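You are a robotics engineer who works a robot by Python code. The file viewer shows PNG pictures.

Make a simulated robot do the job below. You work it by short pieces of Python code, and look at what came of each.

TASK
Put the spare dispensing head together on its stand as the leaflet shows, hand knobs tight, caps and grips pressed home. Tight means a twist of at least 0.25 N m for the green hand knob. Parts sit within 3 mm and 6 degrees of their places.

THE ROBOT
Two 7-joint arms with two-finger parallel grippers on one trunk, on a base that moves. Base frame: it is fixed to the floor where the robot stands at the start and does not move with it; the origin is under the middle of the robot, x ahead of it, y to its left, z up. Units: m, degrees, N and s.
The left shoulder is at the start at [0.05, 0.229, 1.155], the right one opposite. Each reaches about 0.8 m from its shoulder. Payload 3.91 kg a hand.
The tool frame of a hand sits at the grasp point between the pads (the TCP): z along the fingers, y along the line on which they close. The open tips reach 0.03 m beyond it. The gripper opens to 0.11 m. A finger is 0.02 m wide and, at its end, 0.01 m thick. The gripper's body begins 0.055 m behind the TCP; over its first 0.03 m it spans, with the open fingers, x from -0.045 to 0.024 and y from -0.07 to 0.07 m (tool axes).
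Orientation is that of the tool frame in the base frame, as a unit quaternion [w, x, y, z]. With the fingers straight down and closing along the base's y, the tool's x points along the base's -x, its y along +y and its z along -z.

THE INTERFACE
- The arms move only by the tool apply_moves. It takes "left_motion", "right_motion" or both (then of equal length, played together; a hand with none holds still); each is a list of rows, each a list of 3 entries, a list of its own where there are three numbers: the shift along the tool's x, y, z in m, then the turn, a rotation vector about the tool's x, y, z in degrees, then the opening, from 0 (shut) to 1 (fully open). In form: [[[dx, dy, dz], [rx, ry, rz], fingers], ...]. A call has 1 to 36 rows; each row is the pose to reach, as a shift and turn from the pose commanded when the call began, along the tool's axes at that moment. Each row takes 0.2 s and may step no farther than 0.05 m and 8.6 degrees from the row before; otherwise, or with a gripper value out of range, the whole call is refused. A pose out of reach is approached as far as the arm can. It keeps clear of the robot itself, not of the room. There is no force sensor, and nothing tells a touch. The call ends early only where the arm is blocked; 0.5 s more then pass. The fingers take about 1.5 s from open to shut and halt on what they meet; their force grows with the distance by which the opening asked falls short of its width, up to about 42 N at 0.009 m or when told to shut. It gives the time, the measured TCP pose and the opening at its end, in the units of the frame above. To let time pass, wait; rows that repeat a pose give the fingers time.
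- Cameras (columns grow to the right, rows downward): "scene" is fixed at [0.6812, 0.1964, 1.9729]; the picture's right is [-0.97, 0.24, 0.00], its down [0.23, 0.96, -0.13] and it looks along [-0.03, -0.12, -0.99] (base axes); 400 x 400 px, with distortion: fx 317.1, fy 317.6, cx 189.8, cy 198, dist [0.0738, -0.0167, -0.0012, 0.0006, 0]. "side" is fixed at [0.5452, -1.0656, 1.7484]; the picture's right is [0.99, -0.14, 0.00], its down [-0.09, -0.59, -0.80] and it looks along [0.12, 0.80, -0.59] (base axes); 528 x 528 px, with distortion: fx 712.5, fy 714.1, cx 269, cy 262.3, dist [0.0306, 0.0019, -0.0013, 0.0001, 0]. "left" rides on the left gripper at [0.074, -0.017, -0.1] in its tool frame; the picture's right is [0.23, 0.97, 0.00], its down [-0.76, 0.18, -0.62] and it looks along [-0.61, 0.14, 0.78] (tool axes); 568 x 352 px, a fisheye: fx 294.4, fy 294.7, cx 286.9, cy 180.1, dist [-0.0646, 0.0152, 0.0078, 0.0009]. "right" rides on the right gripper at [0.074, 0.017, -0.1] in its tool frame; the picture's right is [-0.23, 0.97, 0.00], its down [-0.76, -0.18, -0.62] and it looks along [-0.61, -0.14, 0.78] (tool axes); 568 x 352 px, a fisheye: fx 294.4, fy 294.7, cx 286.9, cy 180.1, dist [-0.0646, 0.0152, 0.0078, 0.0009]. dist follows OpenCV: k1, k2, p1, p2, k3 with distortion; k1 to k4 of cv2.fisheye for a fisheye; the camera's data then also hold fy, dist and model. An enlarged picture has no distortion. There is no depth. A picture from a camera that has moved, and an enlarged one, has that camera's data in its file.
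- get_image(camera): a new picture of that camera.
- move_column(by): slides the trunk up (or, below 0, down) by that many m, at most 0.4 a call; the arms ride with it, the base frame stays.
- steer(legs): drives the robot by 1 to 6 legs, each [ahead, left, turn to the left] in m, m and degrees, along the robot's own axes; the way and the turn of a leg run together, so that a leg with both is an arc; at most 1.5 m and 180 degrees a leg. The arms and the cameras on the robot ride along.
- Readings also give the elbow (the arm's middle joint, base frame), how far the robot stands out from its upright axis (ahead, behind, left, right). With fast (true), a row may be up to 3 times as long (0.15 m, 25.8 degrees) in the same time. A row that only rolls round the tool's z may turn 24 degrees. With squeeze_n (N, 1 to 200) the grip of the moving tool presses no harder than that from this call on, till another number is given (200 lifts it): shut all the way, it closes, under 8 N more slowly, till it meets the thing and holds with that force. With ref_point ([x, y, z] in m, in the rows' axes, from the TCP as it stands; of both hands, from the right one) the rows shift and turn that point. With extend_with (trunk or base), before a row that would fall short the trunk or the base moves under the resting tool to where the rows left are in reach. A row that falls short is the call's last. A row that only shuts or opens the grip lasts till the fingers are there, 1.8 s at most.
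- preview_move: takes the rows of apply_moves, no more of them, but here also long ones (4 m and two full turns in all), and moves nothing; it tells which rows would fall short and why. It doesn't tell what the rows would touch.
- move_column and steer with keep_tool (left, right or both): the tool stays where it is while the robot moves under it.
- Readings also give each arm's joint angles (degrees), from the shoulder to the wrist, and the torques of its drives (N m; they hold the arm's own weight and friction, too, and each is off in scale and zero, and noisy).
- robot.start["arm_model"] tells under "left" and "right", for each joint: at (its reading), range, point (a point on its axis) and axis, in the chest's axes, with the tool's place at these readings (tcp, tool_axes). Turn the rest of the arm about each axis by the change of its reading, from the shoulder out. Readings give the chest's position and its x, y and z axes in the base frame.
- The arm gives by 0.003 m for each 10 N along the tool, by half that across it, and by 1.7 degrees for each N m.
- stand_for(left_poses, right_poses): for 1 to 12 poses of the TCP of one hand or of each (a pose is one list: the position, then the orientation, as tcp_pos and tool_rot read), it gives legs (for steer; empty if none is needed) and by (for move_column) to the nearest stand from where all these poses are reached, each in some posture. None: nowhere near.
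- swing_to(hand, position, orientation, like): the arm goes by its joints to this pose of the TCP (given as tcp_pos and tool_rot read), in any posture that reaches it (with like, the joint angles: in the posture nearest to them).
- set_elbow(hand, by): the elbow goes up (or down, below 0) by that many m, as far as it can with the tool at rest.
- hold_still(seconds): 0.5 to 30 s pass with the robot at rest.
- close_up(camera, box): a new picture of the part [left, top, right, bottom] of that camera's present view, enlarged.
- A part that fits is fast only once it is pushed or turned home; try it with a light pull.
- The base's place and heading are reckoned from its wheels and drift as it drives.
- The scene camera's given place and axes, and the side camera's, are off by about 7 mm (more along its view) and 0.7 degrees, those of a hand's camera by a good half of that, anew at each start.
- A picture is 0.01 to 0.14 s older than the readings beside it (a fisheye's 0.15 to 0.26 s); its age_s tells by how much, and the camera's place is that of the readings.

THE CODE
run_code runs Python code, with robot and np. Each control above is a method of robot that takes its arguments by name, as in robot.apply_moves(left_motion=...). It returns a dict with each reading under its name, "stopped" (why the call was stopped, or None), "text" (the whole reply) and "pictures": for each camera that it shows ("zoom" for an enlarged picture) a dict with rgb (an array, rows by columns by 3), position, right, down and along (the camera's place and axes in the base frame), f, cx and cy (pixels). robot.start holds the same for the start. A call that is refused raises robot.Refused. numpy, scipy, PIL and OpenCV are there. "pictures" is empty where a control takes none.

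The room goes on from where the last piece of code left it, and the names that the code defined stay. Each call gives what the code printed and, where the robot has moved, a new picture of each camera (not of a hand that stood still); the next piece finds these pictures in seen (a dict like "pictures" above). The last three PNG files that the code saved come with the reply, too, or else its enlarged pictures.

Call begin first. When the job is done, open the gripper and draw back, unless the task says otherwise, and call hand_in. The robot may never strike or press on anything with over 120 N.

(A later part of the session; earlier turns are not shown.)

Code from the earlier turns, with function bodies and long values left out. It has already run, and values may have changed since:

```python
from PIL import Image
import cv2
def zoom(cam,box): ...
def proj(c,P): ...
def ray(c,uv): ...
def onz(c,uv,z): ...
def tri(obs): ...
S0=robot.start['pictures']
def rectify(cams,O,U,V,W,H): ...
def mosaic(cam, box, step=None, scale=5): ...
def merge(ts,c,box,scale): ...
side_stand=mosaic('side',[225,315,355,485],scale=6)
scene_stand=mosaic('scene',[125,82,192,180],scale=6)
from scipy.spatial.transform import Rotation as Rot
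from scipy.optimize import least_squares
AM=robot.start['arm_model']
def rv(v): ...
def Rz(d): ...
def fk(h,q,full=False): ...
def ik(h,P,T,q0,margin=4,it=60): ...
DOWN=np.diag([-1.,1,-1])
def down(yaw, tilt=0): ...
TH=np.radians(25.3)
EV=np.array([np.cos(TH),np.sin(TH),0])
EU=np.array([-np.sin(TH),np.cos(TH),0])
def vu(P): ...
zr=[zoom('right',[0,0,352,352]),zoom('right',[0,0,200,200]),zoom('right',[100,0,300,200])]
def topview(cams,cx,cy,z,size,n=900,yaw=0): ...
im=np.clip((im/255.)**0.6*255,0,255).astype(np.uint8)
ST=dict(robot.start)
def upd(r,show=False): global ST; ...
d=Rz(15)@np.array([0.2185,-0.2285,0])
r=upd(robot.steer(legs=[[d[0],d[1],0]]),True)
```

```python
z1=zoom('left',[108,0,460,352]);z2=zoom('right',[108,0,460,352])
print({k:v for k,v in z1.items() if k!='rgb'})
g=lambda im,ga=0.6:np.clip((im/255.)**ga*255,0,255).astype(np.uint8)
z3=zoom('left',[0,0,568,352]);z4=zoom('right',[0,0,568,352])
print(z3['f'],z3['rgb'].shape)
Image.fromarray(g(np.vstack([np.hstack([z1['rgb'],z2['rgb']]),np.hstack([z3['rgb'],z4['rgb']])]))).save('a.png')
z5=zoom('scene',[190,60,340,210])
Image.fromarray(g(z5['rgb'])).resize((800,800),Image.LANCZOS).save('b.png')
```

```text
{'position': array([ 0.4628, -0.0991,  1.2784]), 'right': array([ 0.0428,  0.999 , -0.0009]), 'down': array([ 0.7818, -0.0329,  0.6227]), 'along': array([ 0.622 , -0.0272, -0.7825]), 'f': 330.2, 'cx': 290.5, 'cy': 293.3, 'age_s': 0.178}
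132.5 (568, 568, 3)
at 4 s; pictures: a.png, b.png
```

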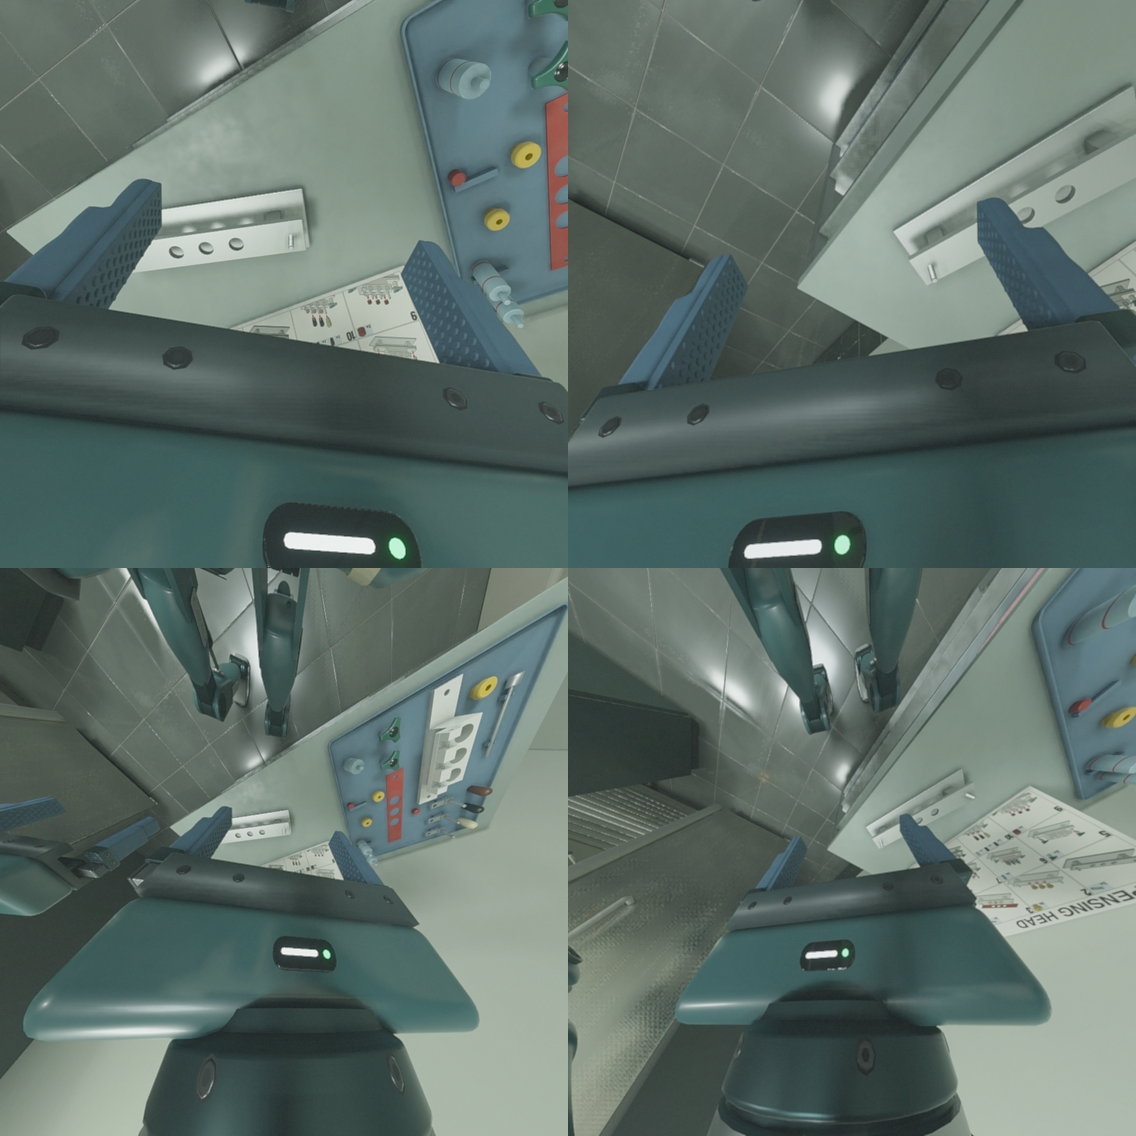

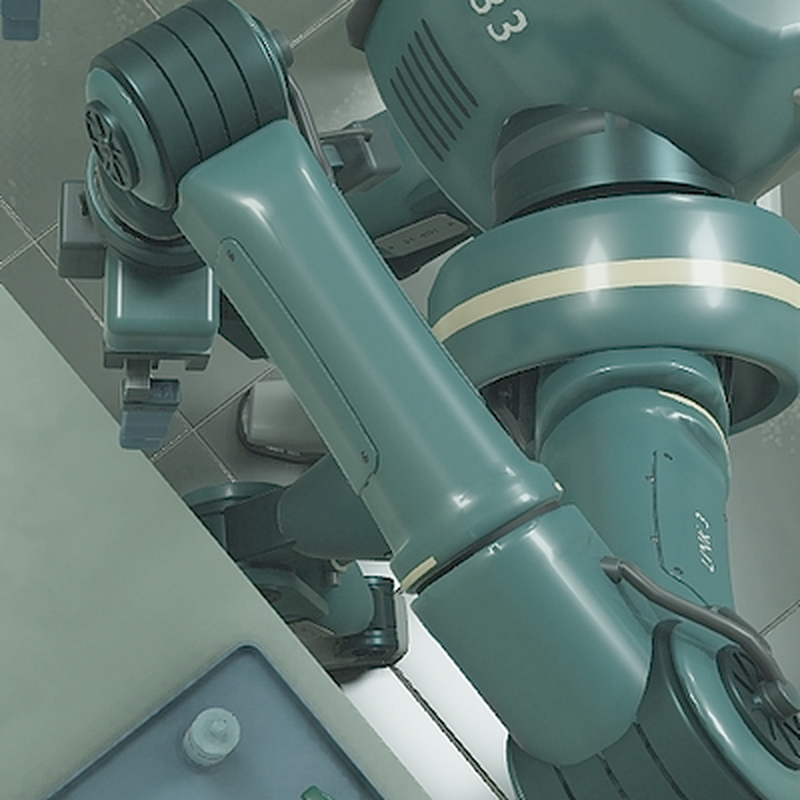

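```python
for a,b in [((283,167),(325,139)),((266,166),(309,142))]:
    P,e=tri([(z3,a),(z4,b)]);print(P,e,vu(P))
for z in (0.1,0.15,0.2,0.3): print(z,vu(onz(z3,(283,167),z)),vu(onz(z4,(327,137),z)),'shelf',vu(onz(z3,(290,180),z)),vu(onz(z4,(330,152),z)))
# shank outer edge
for z in (0.3,0.5,0.7): print(z,vu(onz(z3,(302,60),z)),vu(onz(z4,(357,50),z)))
for p in [(300,185),(180,258),(500,55)]: print('edge',vu(onz(z3,p,0.80)))
```

```text
[ 0.429  -0.1025  0.3906] [0.0111, 0.0111] [ 0.344 -0.276]
[ 0.4172 -0.18    0.4593] [0.0027, 0.0027] [ 0.3003 -0.3411]
0.1 [ 0.3205 -0.2653] [ 0.3804 -0.1954] shelf [ 0.4037 -0.2539] [ 0.4416 -0.2272]
0.15 [ 0.3229 -0.2662] [ 0.3762 -0.2087] shelf [ 0.4025 -0.2554] [ 0.4347 -0.239 ]
0.2 [ 0.3252 -0.2671] [ 0.3721 -0.2219] shelf [ 0.4014 -0.2568] [ 0.4279 -0.2509]
0.3 [ 0.3299 -0.269 ] [ 0.3638 -0.2484] shelf [ 0.399  -0.2596] [ 0.4142 -0.2745]
0.3 [ 0.0798 -0.0497] [ 0.2885 -0.0316]
0.5 [ 0.1404 -0.0982] [ 0.2882 -0.1314]
0.7 [ 0.2009 -0.1468] [ 0.288  -0.2311]
edge [ 0.411  -0.2532]
edge [ 0.4031 -0.7709]
edge [0.4055 0.1711]
at 4 s; pictures: none, as the robot has not moved
```

```python
def q2R(q): return Rot.from_quat([q[1],q[2],q[3],q[0]]).as_matrix()
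def R2q(R): q=Rot.from_matrix(R).as_quat();return [float(q[3]),float(q[0]),float(q[1]),float(q[2])]
def rlog(R): return Rot.from_matrix(R).as_rotvec()
def meas(h): return np.array(ST[h+'_tcp_pos']),q2R(ST[h+'_tool_rot'])
CMD={h:meas(h) for h in('left','right')}; GR={'left':1.0,'right':1.0}
LOG=[]
def sync(h): CMD[h]=meas(h)
def rows_for(h,poses,grips):
    P0,R0=CMD[h]
    return [[[float(x) for x in R0.T@(P-P0)],[float(x) for x in np.degrees(rlog(R0.T@R))],float(g)] for (P,R),g in zip(poses,grips)]
def interp(A,B,step,rstep,ease=True,w=None):
    d=B[0]-A[0]; w=rlog(B[1]@A[1].T) if w is None else w
    n=max(np.linalg.norm(d)/step,np.degrees(np.linalg.norm(w))/rstep)
    if ease and n>1.5:
        N=int(np.ceil(n))+2; ws=np.ones(N);ws[0]=ws[-1]=0.35;ws[1]=min(ws[1],0.75);ws[-2]=min(ws[-2],0.75)
        s=np.cumsum(ws)/ws.sum()
    else:
        N=max(1,int(np.ceil(n)));s=np.arange(1,N+1)/N
    return [(A[0]+d*t,rv(w*t)@A[1]) for t in s]
def status(h):
    P,R=meas(h);C=CMD[h]
    return '%s P%s dP(mm)%s dR%s w=%.4f q=%s'%(h,P,np.round((P-C[0])*1e3,1),np.round(np.degrees(rlog(R@C[1].T)),2),ST[h+'_gripper_width'],ST[h+'_joint angles'])
def play(h,poses,grip=None,**kw):
    if grip is not None: GR[h]=grip
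    i=0
    while i<len(poses):
        n=0
        while i+n<len(poses) and n<36 and np.linalg.norm(rlog(CMD[h][1].T@poses[i+n][1]))<np.radians(170): n+=1
        ch=poses[i:i+n];i+=n
        r=upd(robot.apply_moves(**{h+'_motion':rows_for(h,ch,[GR[h]]*n)},**kw))
        CMD[h]=ch[-1];LOG.append((h,CMD[h],meas(h),ST[h+'_joint angles'],ST[h+'_joint torques']))
        if r.get('stopped') or 'short' in r['text']:
            print(r['text']);sync(h);raise RuntimeError('move stopped')
    return r
def check(h,poses):
    k=max(1,int(np.ceil(len(poses)/30)));ps=poses[::-1][::k][::-1]
    r=robot.preview_move(**{h+'_motion':rows_for(h,ps,[GR[h]]*len(ps))})
    return r
def goto(h,P=None,R=None,step=0.035,rstep=8,grip=None,w=None,show=True,pre=True,**kw):
    P=CMD[h][0] if P is None else np.array(P,float);R=CMD[h][1] if R is None else R
    ps=interp(CMD[h],(P,R),step,rstep,w=w)
    r=play(h,ps,grip,**kw)
    if show: print(status(h))
    return r
def yaw_of(R): return np.degrees(np.arctan2(-R[0,1],R[1,1]))
ps=interp(CMD['right'],(np.array([0.42,-0.66,1.05]),down(-30)),0.035,8)
r=check('right',ps);print(r)
ps=interp(CMD['left'],(np.array([0.66,-0.15,1.02]),down(6)),0.035,8)
r=check('left',ps);print(r)
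```

```text
{'stopped': None, 'text': 'every row is in reach', 'every row is in reach': '', 'pictures': {}}
{'stopped': None, 'text': 'every row is in reach', 'every row is in reach': '', 'pictures': {}}
at 4 s; pictures: scene, side
```

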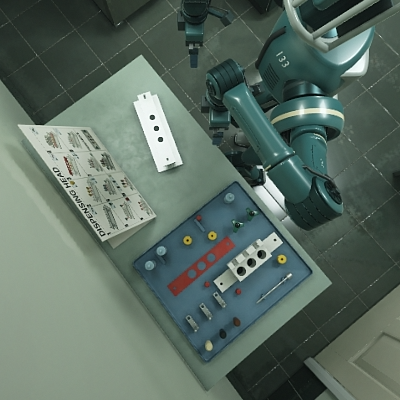

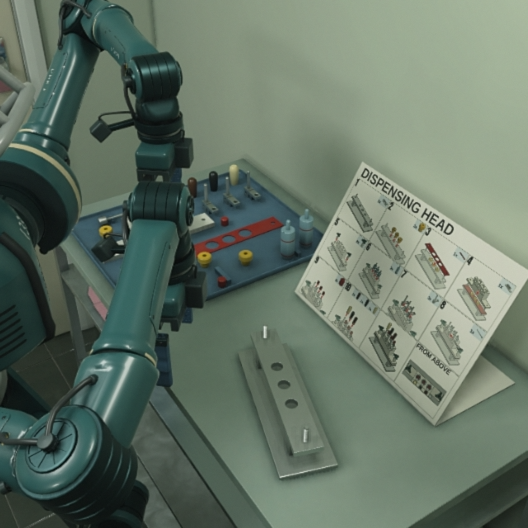

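```python
def goto(h,P=None,R=None,step=0.035,rstep=8,grip=None,w=None,show=True,pre=True,**kw):
    P=CMD[h][0] if P is None else np.array(P,float);R=CMD[h][1] if R is None else R
    ps=interp(CMD[h],(P,R),step,rstep,w=w)
    if pre and len(ps)>2 and (w is None or np.linalg.norm(w)<2.9):
        c=check(h,ps)
        if 'every row is in reach' not in c['text']: print(c['text']);raise RuntimeError('preview')
    r=play(h,ps,grip,**kw)
    if show: print(status(h))
    return r
r=goto('right',[0.42,-0.66,1.05],down(-30))
r=goto('left',[0.69,-0.21,0.98],down(6))
print(r['text']);print(r['pictures'].keys())
```

```text
right P[ 0.4195 -0.6612  1.05  ] dP(mm)[-0.5 -1.2  0. ] dR[ 0.08 -0.14  0.09] w=0.1101 q=[94.8, 86.6, -77.0, 126.2, -79.0, 103.8, -124.6]
left P[ 0.688  -0.2095  0.981 ] dP(mm)[-2.   0.5  1. ] dR[ 0.12 -0.11  0.07] w=0.1099 q=[-64.4, 147.0, 59.6, 101.6, -71.4, 71.4, -98.6]
t: 9.2
left_tcp_pos: [0.688, -0.2095, 0.981]
left_tool_rot: [0.001, -0.053, 0.999, 0.001]
left_gripper_width: 0.1099
left_joint angles: [-64.4, 147.0, 59.6, 101.6, -71.4, 71.4, -98.6]
left_joint torques: [13.97, 0.77, 4.55, -1.62, -0.15, -0.13, 0.05]
left_elbow: [0.5991, 0.0599, 1.2602]
right_tcp_pos: [0.4192, -0.6608, 1.0504]
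right_tool_rot: [0.001, 0.258, 0.966, 0.001]
right_gripper_width: 0.1101
right_joint angles: [95.0, 86.5, -76.9, 126.2, -78.8, 104.2, -124.4]
right_joint torques: [5.99, -1.94, 6.66, -0.95, -0.17, -0.12, -0.06]
right_elbow: [0.1505, -0.7665, 1.1638]
left joints allow a turn about the tool's z of: [70.0, -270.0]
trunk travel left (down, up): [-0.375, 0.128]
robot x, y, heading: [0.2085, -0.2294, -15.4]
stands out: [0.506, 0.295, 0.454, 0.6]
chest position: [0.2087, -0.2283, 1.1541]
chest axes: [[0.9638, -0.2666, 0.0001], [0.2666, 0.9638, 0.0], [-0.0001, 0.0001, 1.0]]
dict_keys([])
at 9 s; pictures: scene, right, left, side
```

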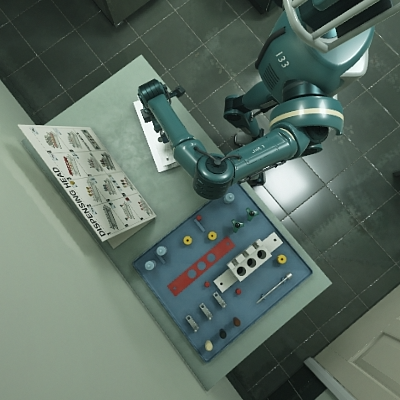

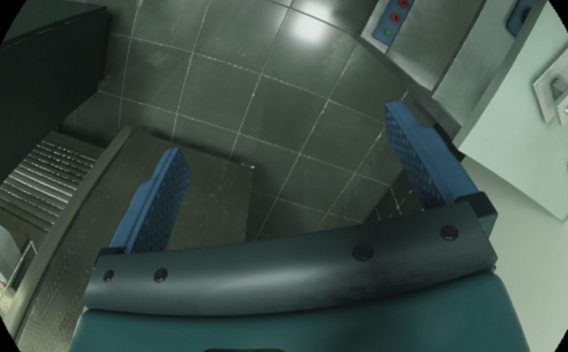

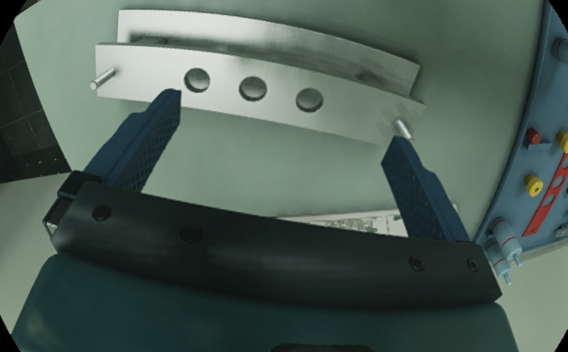

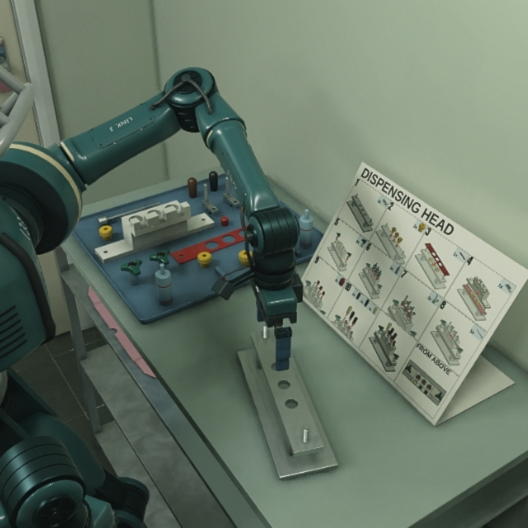

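```python
def chest(): return np.array(ST['chest position']),np.array(ST['chest axes']).T
def ikw(h,P,R,q0):
    c,A=chest();return ik(h,A.T@(np.array(P)-c),A.T@R,q0)
r=goto('left',[0.64,-0.06,1.12],down(6))
q,e=ikw('left',[0.68,-0.05,1.10],down(45),[80,30,-85,90,-85,90,-90]);print(q,e)
try:
    r=upd(robot.swing_to(hand='left',position=[0.68,-0.05,1.10],orientation=R2q(down(45)),like=[float(x) for x in q]),True)
    CMD['left']=(np.array([0.68,-0.05,1.10]),down(45));print(status('left'))
except robot.Refused as ex: print(ex)
```

```text
left P[ 0.6414 -0.0621  1.1216] dP(mm)[ 1.4 -2.1  1.6] dR[-0.01  0.23 -0.04] w=0.1099 q=[-40.0, 119.5, 60.9, 114.8, -62.6, 95.0, -109.2]
[ 99.592   62.7585 -76.1066 108.8112 -78.0567 109.6196 -70.8758] 0.00010242933199538316
t: 16.6
left_tcp_pos: [0.6803, -0.0513, 1.0994]
left_tool_rot: [-0.002, -0.384, 0.923, -0.001]
left_gripper_width: 0.1099
left_joint angles: [98.0, 62.9, -75.2, 109.2, -78.7, 109.2, -70.7]
left_joint torques: [11.13, -1.08, 5.06, -0.6, -0.14, 0.02, 0.05]
left_elbow: [0.539, 0.1937, 1.1835]
right_tcp_pos: [0.4193, -0.6608, 1.05]
right_tool_rot: [0.001, 0.257, 0.966, 0.0]
right_gripper_width: 0.1101
right_joint angles: [86.9, 86.7, -69.7, 126.5, -79.7, 103.7, -124.5]
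right_joint torques: [6.38, -0.17, 6.92, -0.85, -0.09, -0.03, -0.03]
right_elbow: [0.1494, -0.767, 1.1632]
trunk travel left (down, up): [-0.375, 0.128]
robot x, y, heading: [0.2085, -0.2294, -15.4]
stands out: [0.473, 0.295, 0.563, 0.6]
chest position: [0.2093, -0.2283, 1.1593]
chest axes: [[0.9638, -0.2666, -0.0001], [0.2666, 0.9638, 0.0], [0.0, -0.0001, 1.0]]
left P[ 0.6803 -0.0513  1.0994] dP(mm)[ 0.3 -1.3 -0.6] dR[-0.19  0.17  0.18] w=0.1099 q=[98.0, 62.9, -75.2, 109.2, -78.7, 109.2, -70.7]
at 17 s; pictures: scene, left, side
```

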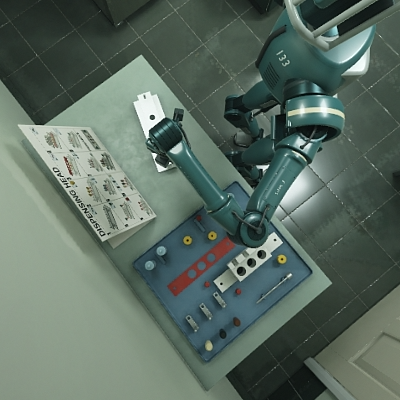

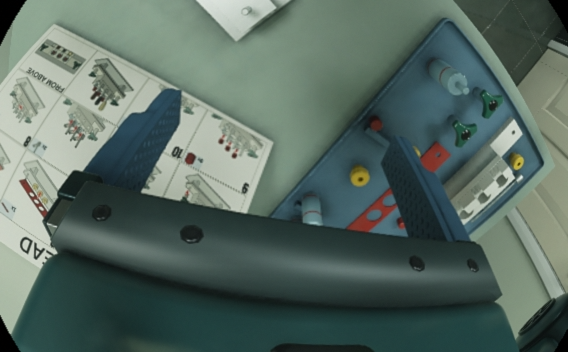

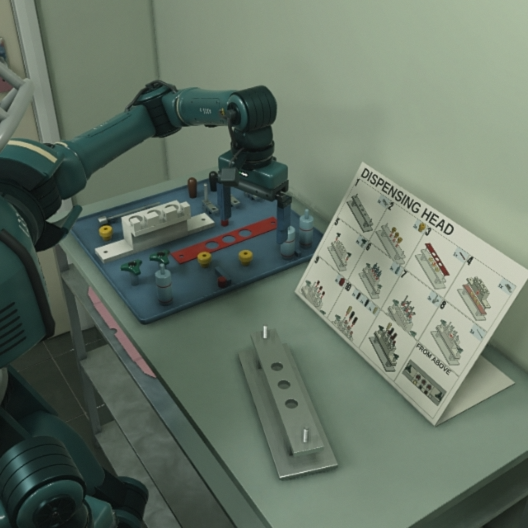

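```python
def camT(c): return np.array(c['position']),np.stack([c['right'],c['down'],c['along']],1)
def orth(R): U,_,V=np.linalg.svd(R);return U@V
MNT={}
for h in('left','right'):
    Pt,Rt=np.array(robot.start[h+'_tcp_pos']),q2R(robot.start[h+'_tool_rot']);pc,Rc=camT(S0[h])
    MNT[h]=(Rt.T@(pc-Pt),orth(Rt.T@Rc));print(MNT[h])
MNT0=dict(MNT)
def setcam(c,p,R):
    c=dict(c);c['position']=p;c['right'],c['down'],c['along']=R.T;return c
def handcam(h,pose=None,base=None,mnt=None):
    P,R=CMD[h] if pose is None else pose; m=MNT[h] if mnt is None else mnt
    return setcam(S0[h] if base is None else base,P+R@m[0],R@m[1])
FIX={k:camT(S0[k]) for k in('scene','side')}
def curcam(cam,base=None):
    if cam in FIX: return setcam(S0[cam] if base is None else base,*FIX[cam])
    return handcam(cam,base=base)
def look(cam,pts,pad=8,minsz=None):
    c=curcam(cam);uv=proj(c,np.array(pts));H,W=S0[cam]['rgb'].shape[:2]
    lo=uv.min(0)-pad;hi=uv.max(0)+pad;sz=min(max((hi-lo).max(),minsz or W/6),H);ce=(lo+hi)/2
    x=np.clip(ce[0]-sz/2,0,W-sz);y=np.clip(ce[1]-sz/2,0,H-sz)
    z=zoom(cam,[x,y,x+sz,y+sz]);raw=camT(z)
    z=curcam(cam,z);z['raw']=raw;z['cam']=cam
    if cam not in FIX: z['cmd']=CMD[cam];z['meas']=meas(cam)
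    return z
def sheet(ims,name='a.png',cols=3,sz=None):
    ims=[i['rgb'] if isinstance(i,dict) else i for i in ims]
    s=sz or max(i.shape[0] for i in ims)
    ims=[cv2.resize(i,(s,s),interpolation=cv2.INTER_CUBIC) if i.shape[:2]!=(s,s) else i for i in ims]
    cols=min(cols,len(ims))
    while len(ims)%cols: ims.append(np.zeros((s,s,3),np.uint8))
    Image.fromarray(np.vstack([np.hstack(ims[i:i+cols]) for i in range(0,len(ims),cols)])).save(name)
# rough stand features from the fixed cameras
sf={'h0':((398,529),(329/2,431/2)),'h1':((353,415),(377/2,561/2)),'h2':((311,307),(426/2,693/2)),'s0':((488,671),(231/2,158/2)),'s1':((243,56),(506/2,903/2))}
SF={k:tri([(side_stand,a),(scene_stand,b)])[0] for k,(a,b) in sf.items()};print(SF)
CAL=[]
C=SF['h1']
for yaw,off,z in [(45,(0,0),0.97),(6,(0,0),0.935),(6,(-0.02,0.03),1.02),(60,(0.0,-0.02),0.94),(96,(0,-0.03),0.95),(140,(0,0),0.935),(186,(0,0),0.935),(186,(0.02,0.03),1.01),(230,(0,0),0.94),(276,(0,0.03),0.95)]:
    goto('left',[C[0]+off[0],C[1]+off[1],z],down(yaw))
    upd(robot.hold_still(seconds=0.5))
    v=[look('left',[SF['h0'],SF['h2']],pad=30),look('left',[SF['s0']],minsz=110),look('left',[SF['s1']],minsz=110)]
    CAL.append(v)
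sheet([v[0] for v in CAL],'a.png',4,400)
sheet([x for v in CAL for x in v[1:]],'b.png',5,280)
```

```text
(array([ 0.0748, -0.016 , -0.1012]), array([[ 0.225 , -0.7621, -0.6071],
       [ 0.9744,  0.1757,  0.1406],
       [-0.0005, -0.6232,  0.7821]]))
(array([ 0.0726,  0.0172, -0.0998]), array([[-0.2269, -0.7618, -0.6068],
       [ 0.9739, -0.1789, -0.1397],
       [-0.0022, -0.6226,  0.7825]]))
{'h0': array([ 0.7048, -0.2646,  0.854 ]), 'h1': array([ 0.6995, -0.2207,  0.8545]), 'h2': array([ 0.6942, -0.1765,  0.8549]), 's0': array([ 0.7142, -0.3428,  0.8838]), 's1': array([ 0.6851, -0.0988,  0.886 ])}
left P[ 0.7024 -0.2196  0.9694] dP(mm)[ 2.9  1.1 -0.6] dR[-0.19  0.17  0.18] w=0.1099 q=[85.0, 35.6, -83.5, 97.5, -93.4, 94.0, -57.8]
left P[ 0.6988 -0.2215  0.9347] dP(mm)[-0.7 -0.8 -0.3] dR[-0.24  0.22  0.19] w=0.1099 q=[82.9, 35.5, -87.1, 97.3, -95.6, 89.5, -96.8]
left P[ 0.6814 -0.1912  1.022 ] dP(mm)[ 1.9 -0.5  2. ] dR[-0.24  0.22  0.19] w=0.1099 q=[90.5, 41.3, -81.3, 104.8, -87.1, 98.5, -94.6]
left P[ 0.7002 -0.2414  0.9395] dP(mm)[ 0.7 -0.7 -0.5] dR[ 0.21 -0.14 -0.25] w=0.1099 q=[83.6, 31.8, -86.9, 94.8, -95.5, 90.3, -41.9]
left P[ 0.6998 -0.2523  0.9496] dP(mm)[ 0.3 -1.6 -0.4] dR[0.15 0.17 0.  ] w=0.1099 q=[83.6, 29.9, -85.1, 93.5, -95.4, 92.2, -5.3]
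left P[ 0.6994 -0.2215  0.9342] dP(mm)[-0.1 -0.8 -0.8] dR[-0.11  0.04 -0.13] w=0.1099 q=[80.5, 35.2, -84.0, 97.2, -97.5, 91.4, 36.9]
left P[ 0.6989 -0.2213  0.9349] dP(mm)[-0.6 -0.6 -0.1] dR[-0.11 -0.12 -0.04] w=0.1099 q=[80.7, 35.5, -83.5, 97.6, -97.4, 91.8, 83.0]
left P[ 0.7174 -0.1923  1.0111] dP(mm)[-2.1 -1.6  1.1] dR[-0.11 -0.12 -0.16] w=0.1099 q=[87.5, 39.0, -78.9, 96.4, -90.8, 99.5, 78.4]
left P[ 0.6992 -0.2195  0.9392] dP(mm)[-0.3  1.2 -0.8] dR[ 0.05 -0.1  -0.1 ] w=0.1099 q=[80.0, 35.4, -81.7, 97.8, -97.9, 93.5, 127.1]
left P[ 0.701  -0.1919  0.9507] dP(mm)[ 1.5 -1.2  0.7] dR[0.14 0.33 0.  ] w=0.1099 q=[78.4, 40.1, -79.1, 100.7, -97.9, 95.1, 170.9]
at 40 s; pictures: scene, left, side, a.png, b.png
```

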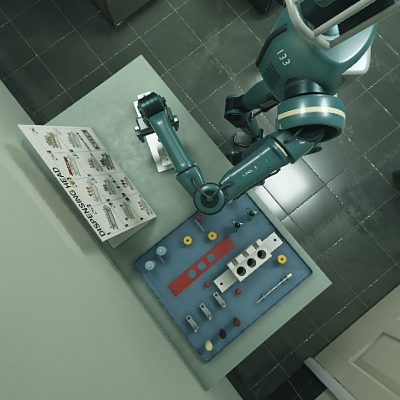

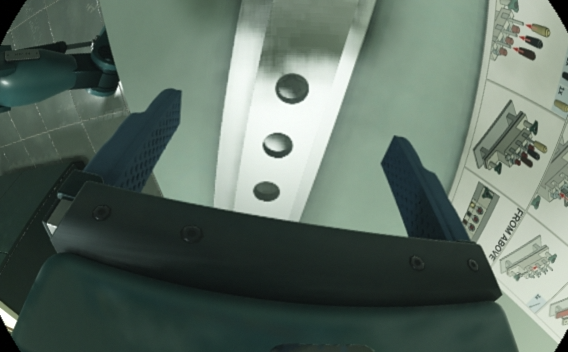

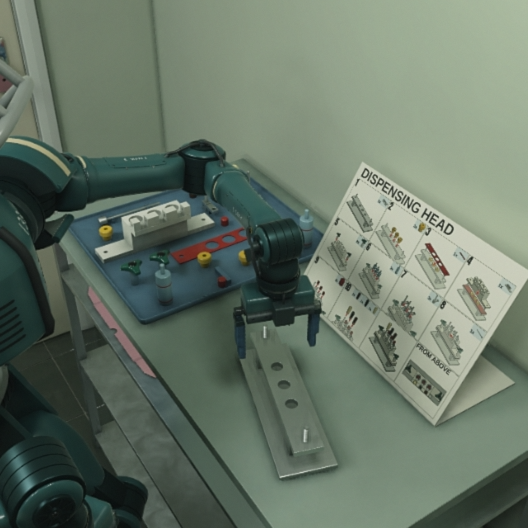

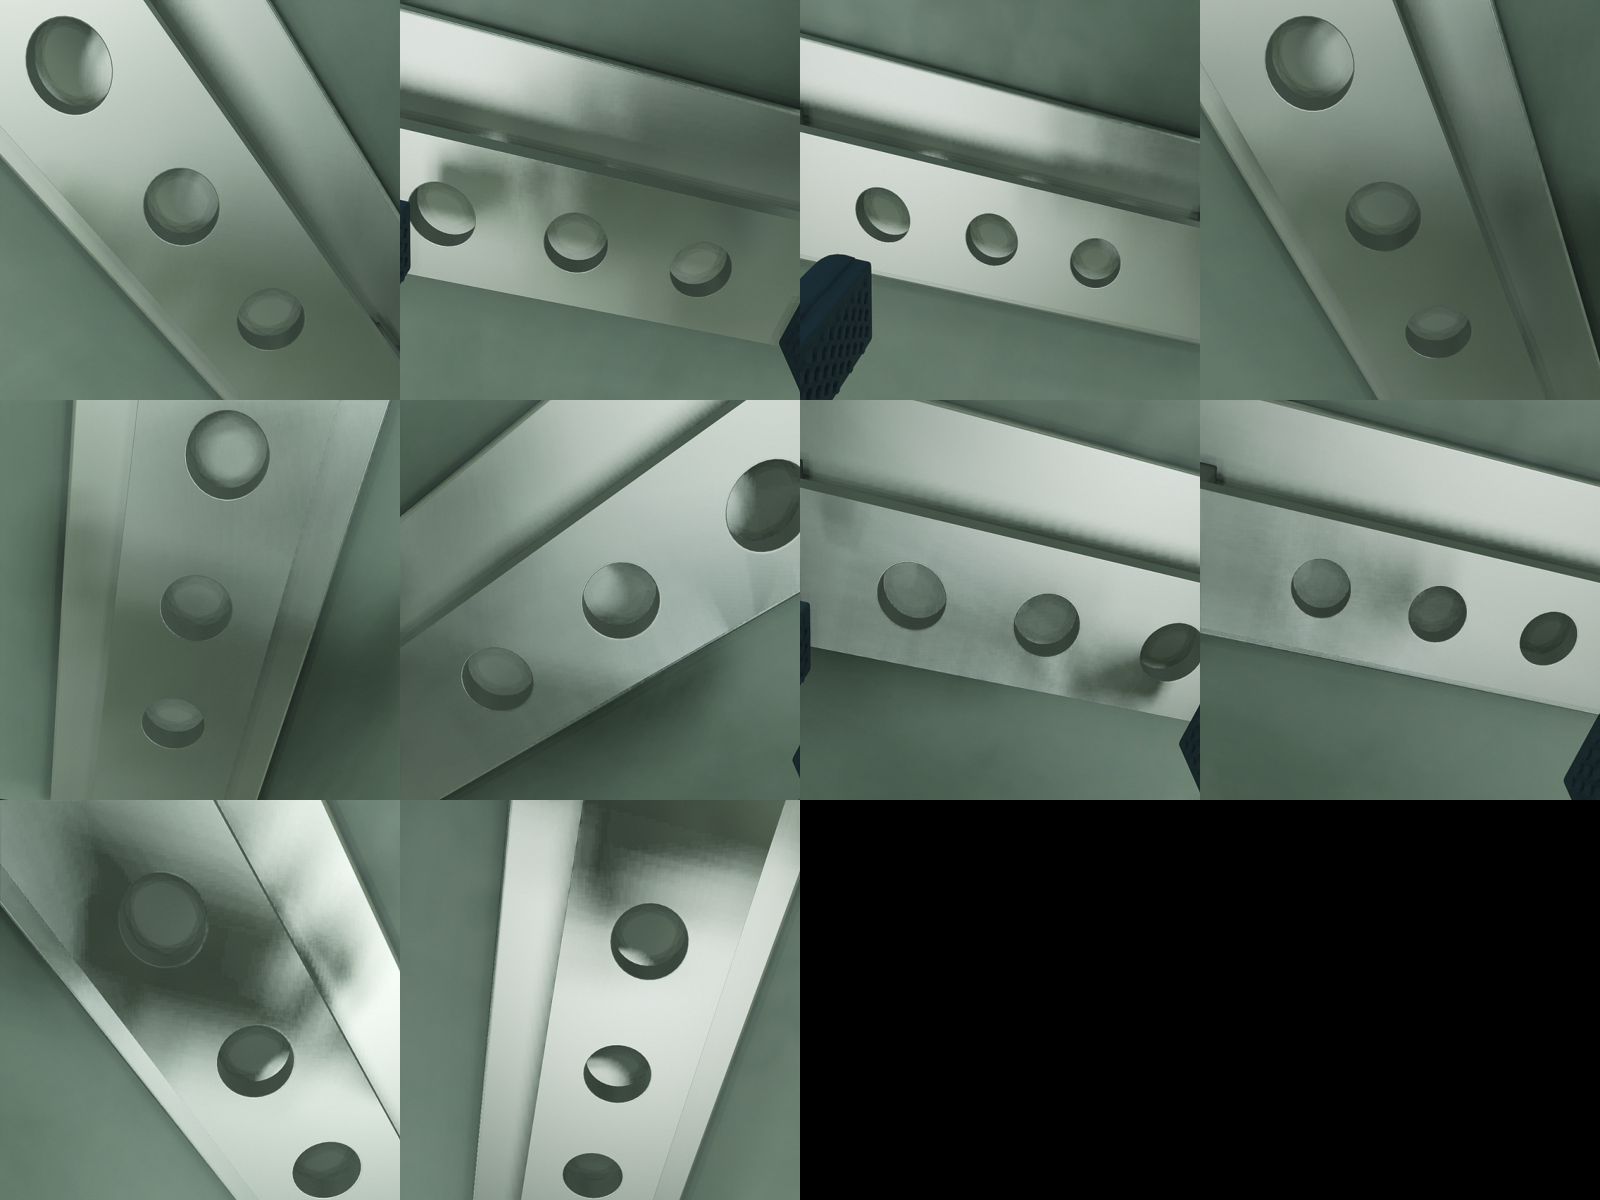

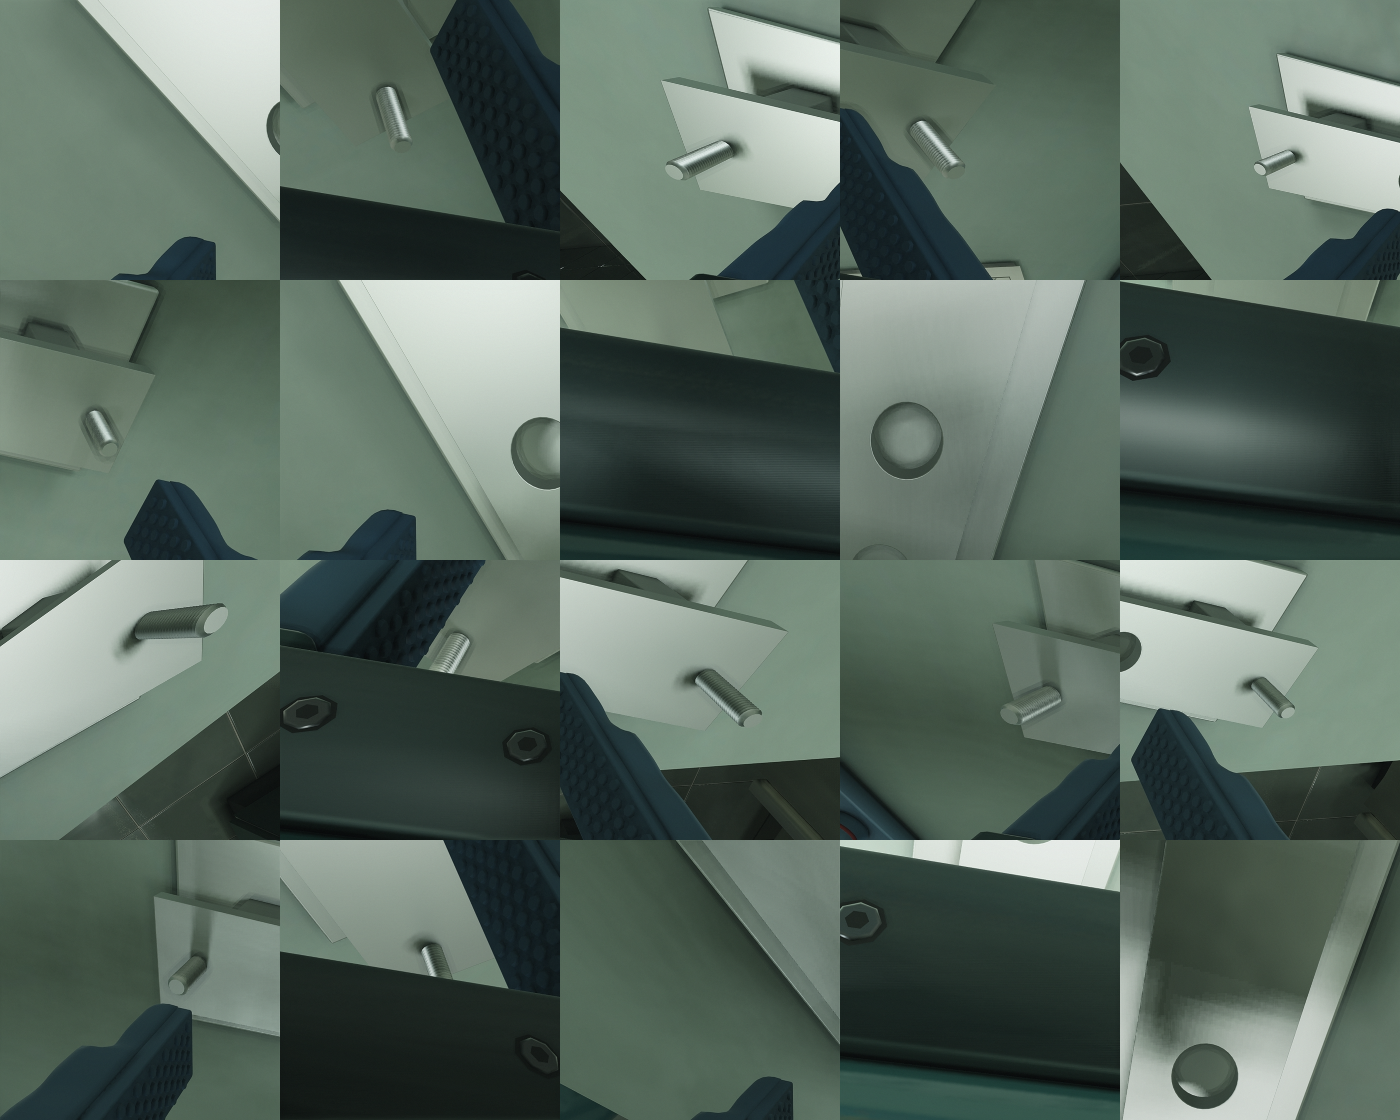

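```python
from scipy.ndimage import map_coordinates,gaussian_filter
def grad(c,s=1.0):
    k='_g%.1f'%s
    if k not in c:
        im=np.sqrt(c['rgb'].astype(np.float32)/255.)
        c[k]=(np.stack([gaussian_filter(im[...,i],s,order=(0,1)) for i in range(3)],-1),np.stack([gaussian_filter(im[...,i],s,order=(1,0)) for i in range(3)],-1))
    return c[k]
def gsamp(c,uv,n,s=1.0):
    gx,gy=grad(c,s);sh=uv.shape[:-1];u=uv.reshape(-1,2).astype(np.float32);N=len(u)
    pad=(-N)%1000;u=np.vstack([u,np.zeros((pad,2),np.float32)]).reshape(-1,1000,2)
    a=cv2.remap(gx,u[...,0],u[...,1],cv2.INTER_LINEAR).reshape(-1,3)[:N].reshape(*sh,3);b=cv2.remap(gy,u[...,0],u[...,1],cv2.INTER_LINEAR).reshape(-1,3)[:N].reshape(*sh,3)
    return np.linalg.norm(a*n[...,0:1]+b*n[...,1:2],axis=-1)
def circ(P,r,a=None,ax=None):
    a=np.linspace(0,2*np.pi,72,endpoint=False) if a is None else a
    e1,e2=(np.array([1.,0,0]),np.array([0,1.,0])) if ax is None else ax
    return np.array(P)+r*(np.cos(a)[:,None]*e1+np.sin(a)[:,None]*e2)
def curve_n(c,pts,pts2):
    uv=proj(c,pts);t=proj(c,pts2)-uv;t/=np.linalg.norm(t,axis=1,keepdims=True)+1e-12
    return uv,np.stack([t[:,1],-t[:,0]],1)
def snap(c,uv,n,w=3,thr=0.004):
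    ts=np.arange(-w,w+.01,0.25);G=gsamp(c,uv[:,None]+ts[None,:,None]*n[:,None],np.repeat(n[:,None],len(ts),1))
    i=G.argmax(1);ok=(i>0)&(i<len(ts)-1)&(G.max(1)>thr)
    Wt=np.maximum(G-0.7*G.max(1,keepdims=True),0)*(np.abs(ts[None]-ts[i][:,None])<1.6)
    t=(Wt*ts).sum(1)/(Wt.sum(1)+1e-12)
    return (uv+t[:,None]*n)[ok],ok
def fitcircle(c,P,r,rng=12,rr=(1,),arc=None,fit_r=False,w=2.5):
    P=np.array(P,float);a=np.radians(np.arange(0,360,4) if arc is None else np.array(arc))
    d=np.arange(-rng,rng+.1,1.);D=np.stack(np.meshgrid(d,d),-1).reshape(-1,2);best=(-1,)
    for k in rr:
        uv,n=curve_n(c,circ(P,r*k,a),circ(P,r*k,a+.01))
        G=np.sqrt(gsamp(c,uv[None]+D[:,None],np.repeat(n[None],len(D),0),1.2)).mean(1)
        if G.max()>best[0]: best=(G.max(),D[G.argmax()],r*k)
    P=onz(c,proj(c,P)[0]+best[1],P[2]);r=best[2]
    for it in range(3):
        uv,n=curve_n(c,circ(P,r,a),circ(P,r,a+.01));e,ok=snap(c,uv,n,w)
        Q=onz(c,e,P[2])[:,:2]
        f=lambda x:(np.linalg.norm(Q-x[:2],axis=1)-(x[2] if fit_r else r))*1e3
        s=least_squares(f,[P[0],P[1],r],loss='cauchy',f_scale=0.1,x_scale=1e-3)
        P[:2]=s.x[:2];r=s.x[2] if fit_r else r
    res=f(s.x)
    return dict(P=P,r=r,e=e[np.abs(res)<0.35],mad=np.median(np.abs(res)),n=int((np.abs(res)<0.35).sum()))
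def draw(c,curves=(),pts=(),im=None,col=(255,0,255),sc=1):
    if im is None: im=cv2.resize(c['rgb'],None,fx=sc,fy=sc,interpolation=cv2.INTER_CUBIC) if sc!=1 else c['rgb'].copy()
    for cu in curves:
        for p in (proj(c,cu)+.5)*sc-.5:
            if np.all(np.abs(p)<5000): cv2.circle(im,(int(p[0]*16),int(p[1]*16)),10,col,-1,cv2.LINE_AA,4)
    for p in pts:
        p=(proj(c,p)[0]+.5)*sc-.5;cv2.drawMarker(im,(int(round(p[0])),int(round(p[1]))),(0,255,255),cv2.MARKER_CROSS,12,1)
    return im
clk=[[(69,65),(181,206),(271,319)],[(442,214),(576,242),(700,269)],[(883,214),(992,239),(1095,263)],[(1310,63),(1383,216),(1438,332)],
[(228,455),(196,607),(173,723)],[(770,505),(621,600),(497,679)],[(1172,652),(1047,625),(912,595)],[(1548,638),(1437,614),(1321,588)],
[(326,1170),(255,1061),(163,919)],[(592,1176),(617,1074),(649,941)]]
OB=[];ims=[]
for i,(v,ck) in enumerate(zip(CAL,clk)):
    c=v[0];cs=[]
    for j,p in enumerate(ck):
        uv=np.array([p[0]%400,p[1]%400])*568/400
        f=fitcircle(c,onz(c,uv,0.855),0.012,rng=5,rr=(0.9,0.93,0.96,1,1.03,1.06),fit_r=True)
        OB.append((i,c,j,f['e']));cs.append(circ(f['P'],f['r']));print(i,j,f['P'],round(f['r'],5),round(f['mad'],3),f['n'])
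    ims.append(draw(c,cs))
sheet(ims,'a.png',4,400)
```

```text
0 0 [ 0.7079 -0.2795  0.855 ] 0.01194 0.039 90
0 1 [ 0.7028 -0.2312  0.855 ] 0.01187 0.037 90
0 2 [ 0.6977 -0.1828  0.855 ] 0.01175 0.047 90
1 0 [ 0.7137 -0.2789  0.855 ] 0.01208 0.053 83
1 1 [ 0.7084 -0.2295  0.855 ] 0.01205 0.04 90
1 2 [ 0.7032 -0.1801  0.855 ] 0.012 0.057 88
2 0 [ 0.7101 -0.2791  0.855 ] 0.01153 0.025 90
2 1 [ 0.7051 -0.232   0.855 ] 0.01152 0.029 90
2 2 [ 0.7   -0.185  0.855] 0.01152 0.036 90
3 0 [ 0.7102 -0.2761  0.855 ] 0.01208 0.033 90
3 1 [ 0.7046 -0.2272  0.855 ] 0.01193 0.026 90
3 2 [ 0.699  -0.1785  0.855 ] 0.01184 0.052 78
4 0 [ 0.7101 -0.2764  0.855 ] 0.012 0.02 90
4 1 [ 0.7049 -0.2279  0.855 ] 0.01189 0.047 90
4 2 [ 0.6996 -0.1794  0.855 ] 0.01172 0.033 86
5 0 [ 0.7095 -0.2819  0.855 ] 0.01219 0.051 69
5 1 [ 0.7041 -0.2324  0.855 ] 0.01222 0.035 90
5 2 [ 0.6986 -0.1829  0.855 ] 0.01214 0.035 90
6 0 [ 0.7115 -0.2838  0.855 ] 0.01204 0.048 75
6 1 [ 0.7059 -0.2345  0.855 ] 0.01215 0.034 90
6 2 [ 0.7003 -0.1852  0.855 ] 0.0122 0.029 90
7 0 [ 0.7154 -0.2816  0.855 ] 0.01158 0.022 90
7 1 [ 0.71   -0.2343  0.855 ] 0.01161 0.035 90
7 2 [ 0.7046 -0.1869  0.855 ] 0.01167 0.038 90
8 0 [ 0.7138 -0.2846  0.855 ] 0.01204 0.021 90
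8 1 [ 0.7083 -0.2356  0.855 ] 0.01211 0.021 90
8 2 [ 0.7029 -0.1866  0.855 ] 0.01234 0.109 86
9 0 [ 0.7141 -0.284   0.855 ] 0.01188 0.043 90
9 1 [ 0.7089 -0.2355  0.855 ] 0.01195 0.03 90
9 2 [ 0.7036 -0.1869  0.855 ] 0.01203 0.018 90
at 40 s; pictures: a.png
```

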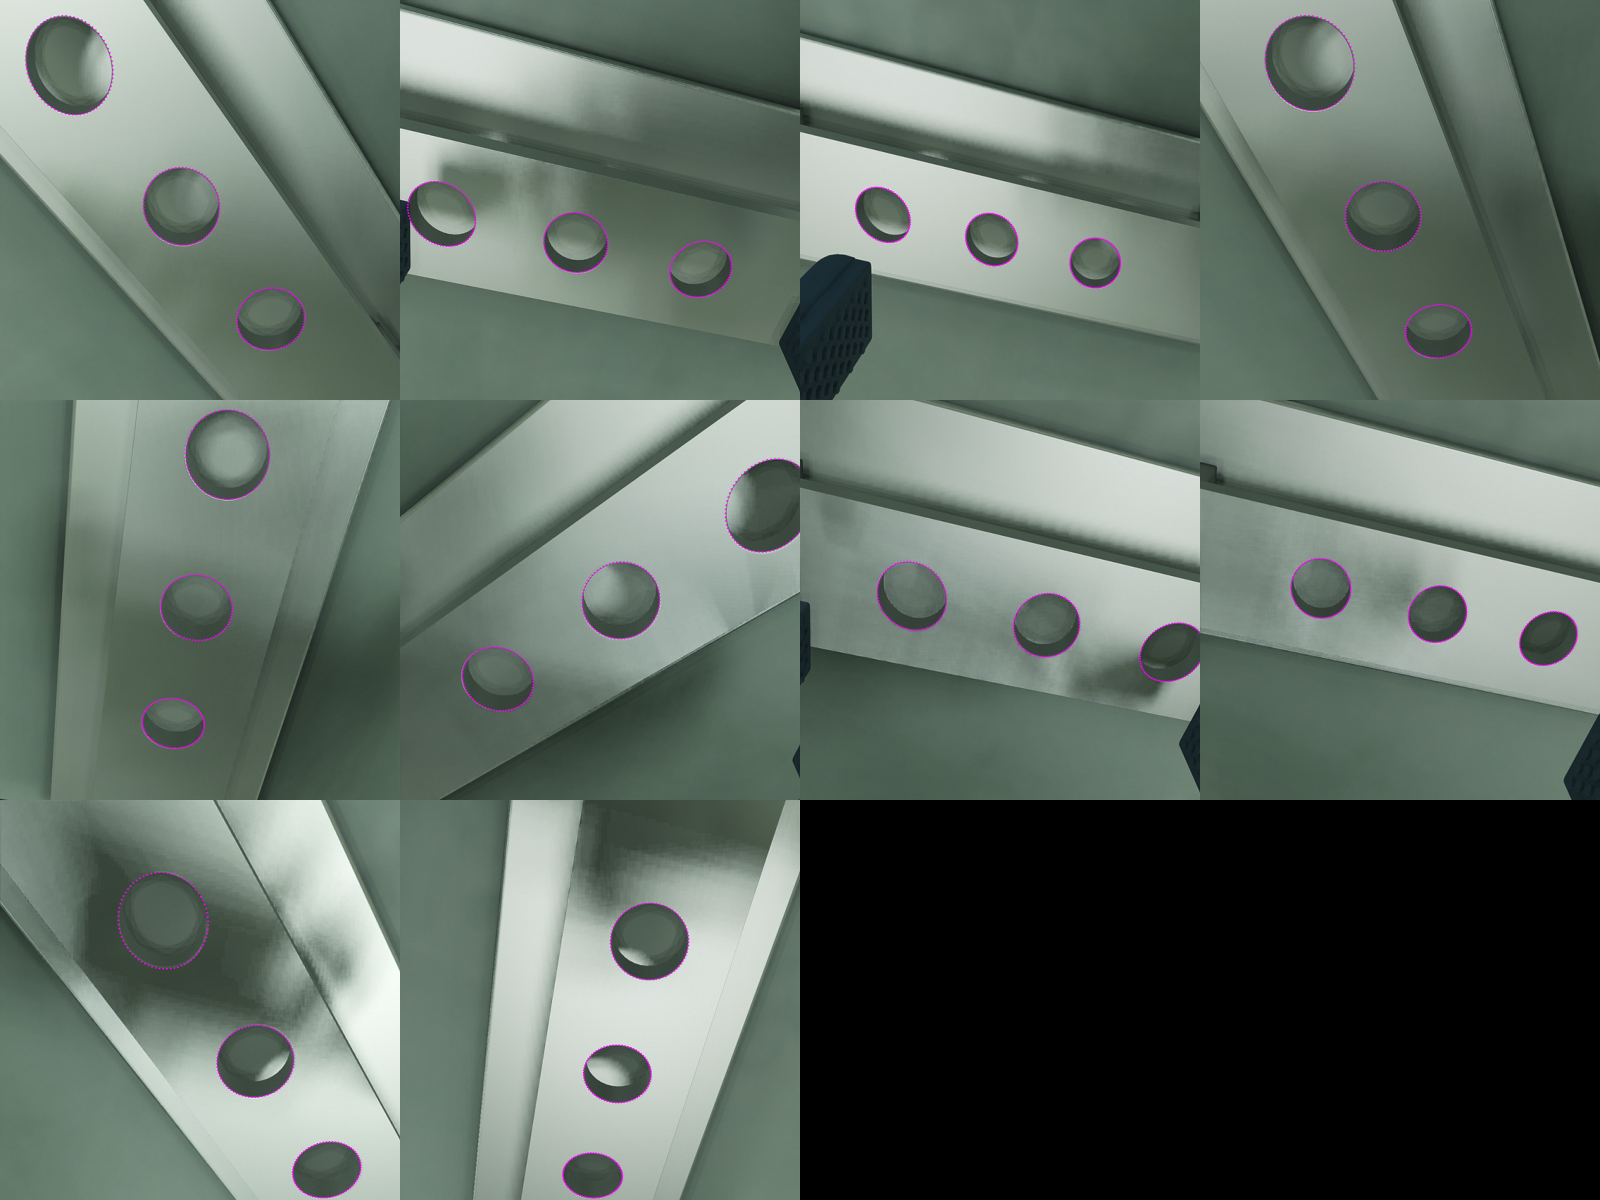

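```python
stud=[(0,2,(402-280,146)),(1,1,(674-560,172)),(1,2,(957-840,170)),(2,1,(1260-1120,170)),(2,2,(108,449-280)),(5,1,(215,620-560)),(6,1,(752-560,720-560)),(6,2,(1010-840,715-560)),(7,1,(1288-1120,712-560)),(7,2,(177,987-840))]
OBS=[];ims=[]
for i,k,p in stud:
    c=CAL[i][k];uv=np.array(p)*568/280
    f=fitcircle(c,onz(c,uv,0.885),0.0033,rng=5,rr=(0.9,0.95,1,1.05,1.1),fit_r=True,w=1.5)
    print(i,k,f['P'],round(f['r'],5),round(f['mad'],3),f['n'])
    im=draw(c,[circ(f['P'],f['r'],np.arange(24)/24*2*np.pi)]);u=uv.astype(int);ims.append(im[max(u[1]-60,0):u[1]+60,max(u[0]-60,0):u[0]+60])
    OBS.append((i,c,k+2,f['e']))
sheet(ims,'a.png',5,240)
def standpts(s):
    a=np.radians(s[3]);d=np.array([-np.sin(a),np.cos(a),0]);C=np.array(s[:3])
    return [C-d*s[4],C,C+d*s[4],C-d*s[5]+[0,0,s[6]],C+d*s[5]+[0,0,s[6]]]
def bundle(use='cmd',sp=0.7,sr=0.15):
    def unpack(x): return (MNT0['left'][0]+x[:3]*1e-3,rv(np.radians(x[3:6]))@MNT0['left'][1]),np.r_[x[6:9]*1e-3,x[9],x[10:13]*1e-3],x[13:15]*1e-3,x[15:].reshape(-1,6)
    pre=[(i,c,j,np.c_[(e[::3,0]-c['cx'])/c['f'],(e[::3,1]-c['cy'])/c['f'],np.ones(len(e[::3]))]) for i,c,j,e in OB+OBS]
    def f(x):
        m,s,rr,dv=unpack(x);pts=standpts(s);out=[]
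        for i,c,j,v in pre:
            P,R=c[use];P=P+dv[i,:3]*1e-3;R=rv(np.radians(dv[i,3:]))@R
            p=P+R@m[0];w=v@(R@m[1]).T;Q=p+w*((pts[j][2]-p[2])/w[:,2])[:,None]
            out.append((np.linalg.norm(Q-pts[j],axis=1)-rr[int(j>2)])*1e3/0.15)
        out+=[(dv[:,:3]/sp).ravel(),(dv[:,3:]/sr).ravel(),x[:3]/5,x[3:6]/0.6]
        return np.concatenate(out)
    x0=np.r_[np.zeros(6),707,-232,865,6.4,45,124,30,11,3,np.zeros(6*len(CAL))]
    s=least_squares(f,x0,loss='soft_l1');cov=np.linalg.inv(s.jac.T@s.jac)
    print(use,'cost',s.cost,'mad',np.median(np.abs(s.fun))*0.15);print(s.x[:15]);print(np.sqrt(np.diag(cov))[:15]);print(np.round(s.x[15:].reshape(-1,6),2))
    return unpack(s.x)
B1=bundle('cmd');B2=bundle('meas')
```

```text
0 2 [ 0.6893 -0.0934  0.885 ] 0.00331 0.037 87
1 1 [ 0.7259 -0.3698  0.885 ] 0.00343 0.01 90
1 2 [ 0.6958 -0.0882  0.885 ] 0.00341 0.032 88
2 1 [ 0.7202 -0.364   0.885 ] 0.00323 0.011 90
2 2 [ 0.6923 -0.1003  0.885 ] 0.00321 0.023 80
5 1 [ 0.7175 -0.3736  0.885 ] 0.00348 0.013 90
6 1 [ 0.7198 -0.376   0.885 ] 0.00341 0.024 90
6 2 [ 0.6878 -0.0945  0.885 ] 0.00345 0.012 85
7 1 [ 0.7239 -0.3676  0.885 ] 0.00322 0.016 90
7 2 [ 0.6937 -0.1022  0.885 ] 0.00322 0.03 90
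cmd cost 138.5965043114963 mad 0.035586843494845796
[  -8.0328   -0.0021   -0.2023   -0.1066   -0.5346    0.2028  705.8589 -230.224   881.3089    6.0493   42.8127  118.8855   29.1958   10.4478
    2.8825]
[0.7604 0.8238 5.0032 0.0833 0.0888 0.5369 0.315  0.3286 5.2046 0.5385 0.3432 0.9532 0.257  0.084  0.0249]
[[ 1.49  0.95 -0.64 -0.38 -0.07  0.21]
 [-0.72  0.47  0.34 -0.17  0.01  0.1 ]
 [-0.07 -0.91 -0.02 -0.11  0.02  0.2 ]
 [ 0.21 -0.13  0.8   0.13 -0.05 -0.15]
 [-0.21  0.04  0.57  0.03  0.03  0.04]
 [ 0.25 -0.51 -0.13  0.01 -0.02 -0.09]
 [ 0.27  0.26  0.32 -0.08 -0.   -0.14]
 [-2.27 -1.22 -0.79 -0.14 -0.09 -0.15]
 [-0.1   1.58 -0.22 -0.1  -0.07  0.  ]
 [ 0.24 -0.18 -0.22 -0.01 -0.05  0.02]]
meas cost 135.13916008102566 mad 0.03612379493985558
[  -6.0809    0.0137    0.2386   -0.1354   -0.5346    0.5271  706.3597 -231.1363  877.7836    5.6609   43.56    120.8617   29.8459   10.6271
    2.9289]
[0.8417 0.9431 4.9973 0.0696 0.0863 0.6264 0.324  0.3317 5.2297 0.6264 0.3941 1.0965 0.2869 0.0964 0.0282]
[[-0.21 -0.5   0.08 -0.13  0.01 -0.02]
 [ 1.21  0.83  0.01  0.03 -0.06 -0.15]
 [-0.64 -0.41 -0.54  0.06 -0.07 -0.06]
 [-0.07 -0.02  0.97  0.01 -0.04  0.2 ]
 [-0.19  1.07  0.58 -0.02  0.02  0.12]
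 [ 0.25 -0.06  0.37  0.09 -0.15 -0.05]
 [ 0.49  0.1   0.04  0.05 -0.   -0.04]
 [-0.16  0.16 -1.15 -0.04 -0.09 -0.04]
 [ 0.17 -0.71  0.12 -0.15 -0.07  0.14]
 [-0.35 -0.04 -1.01 -0.04 -0.03 -0.04]]
at 40 s; pictures: a.png
```

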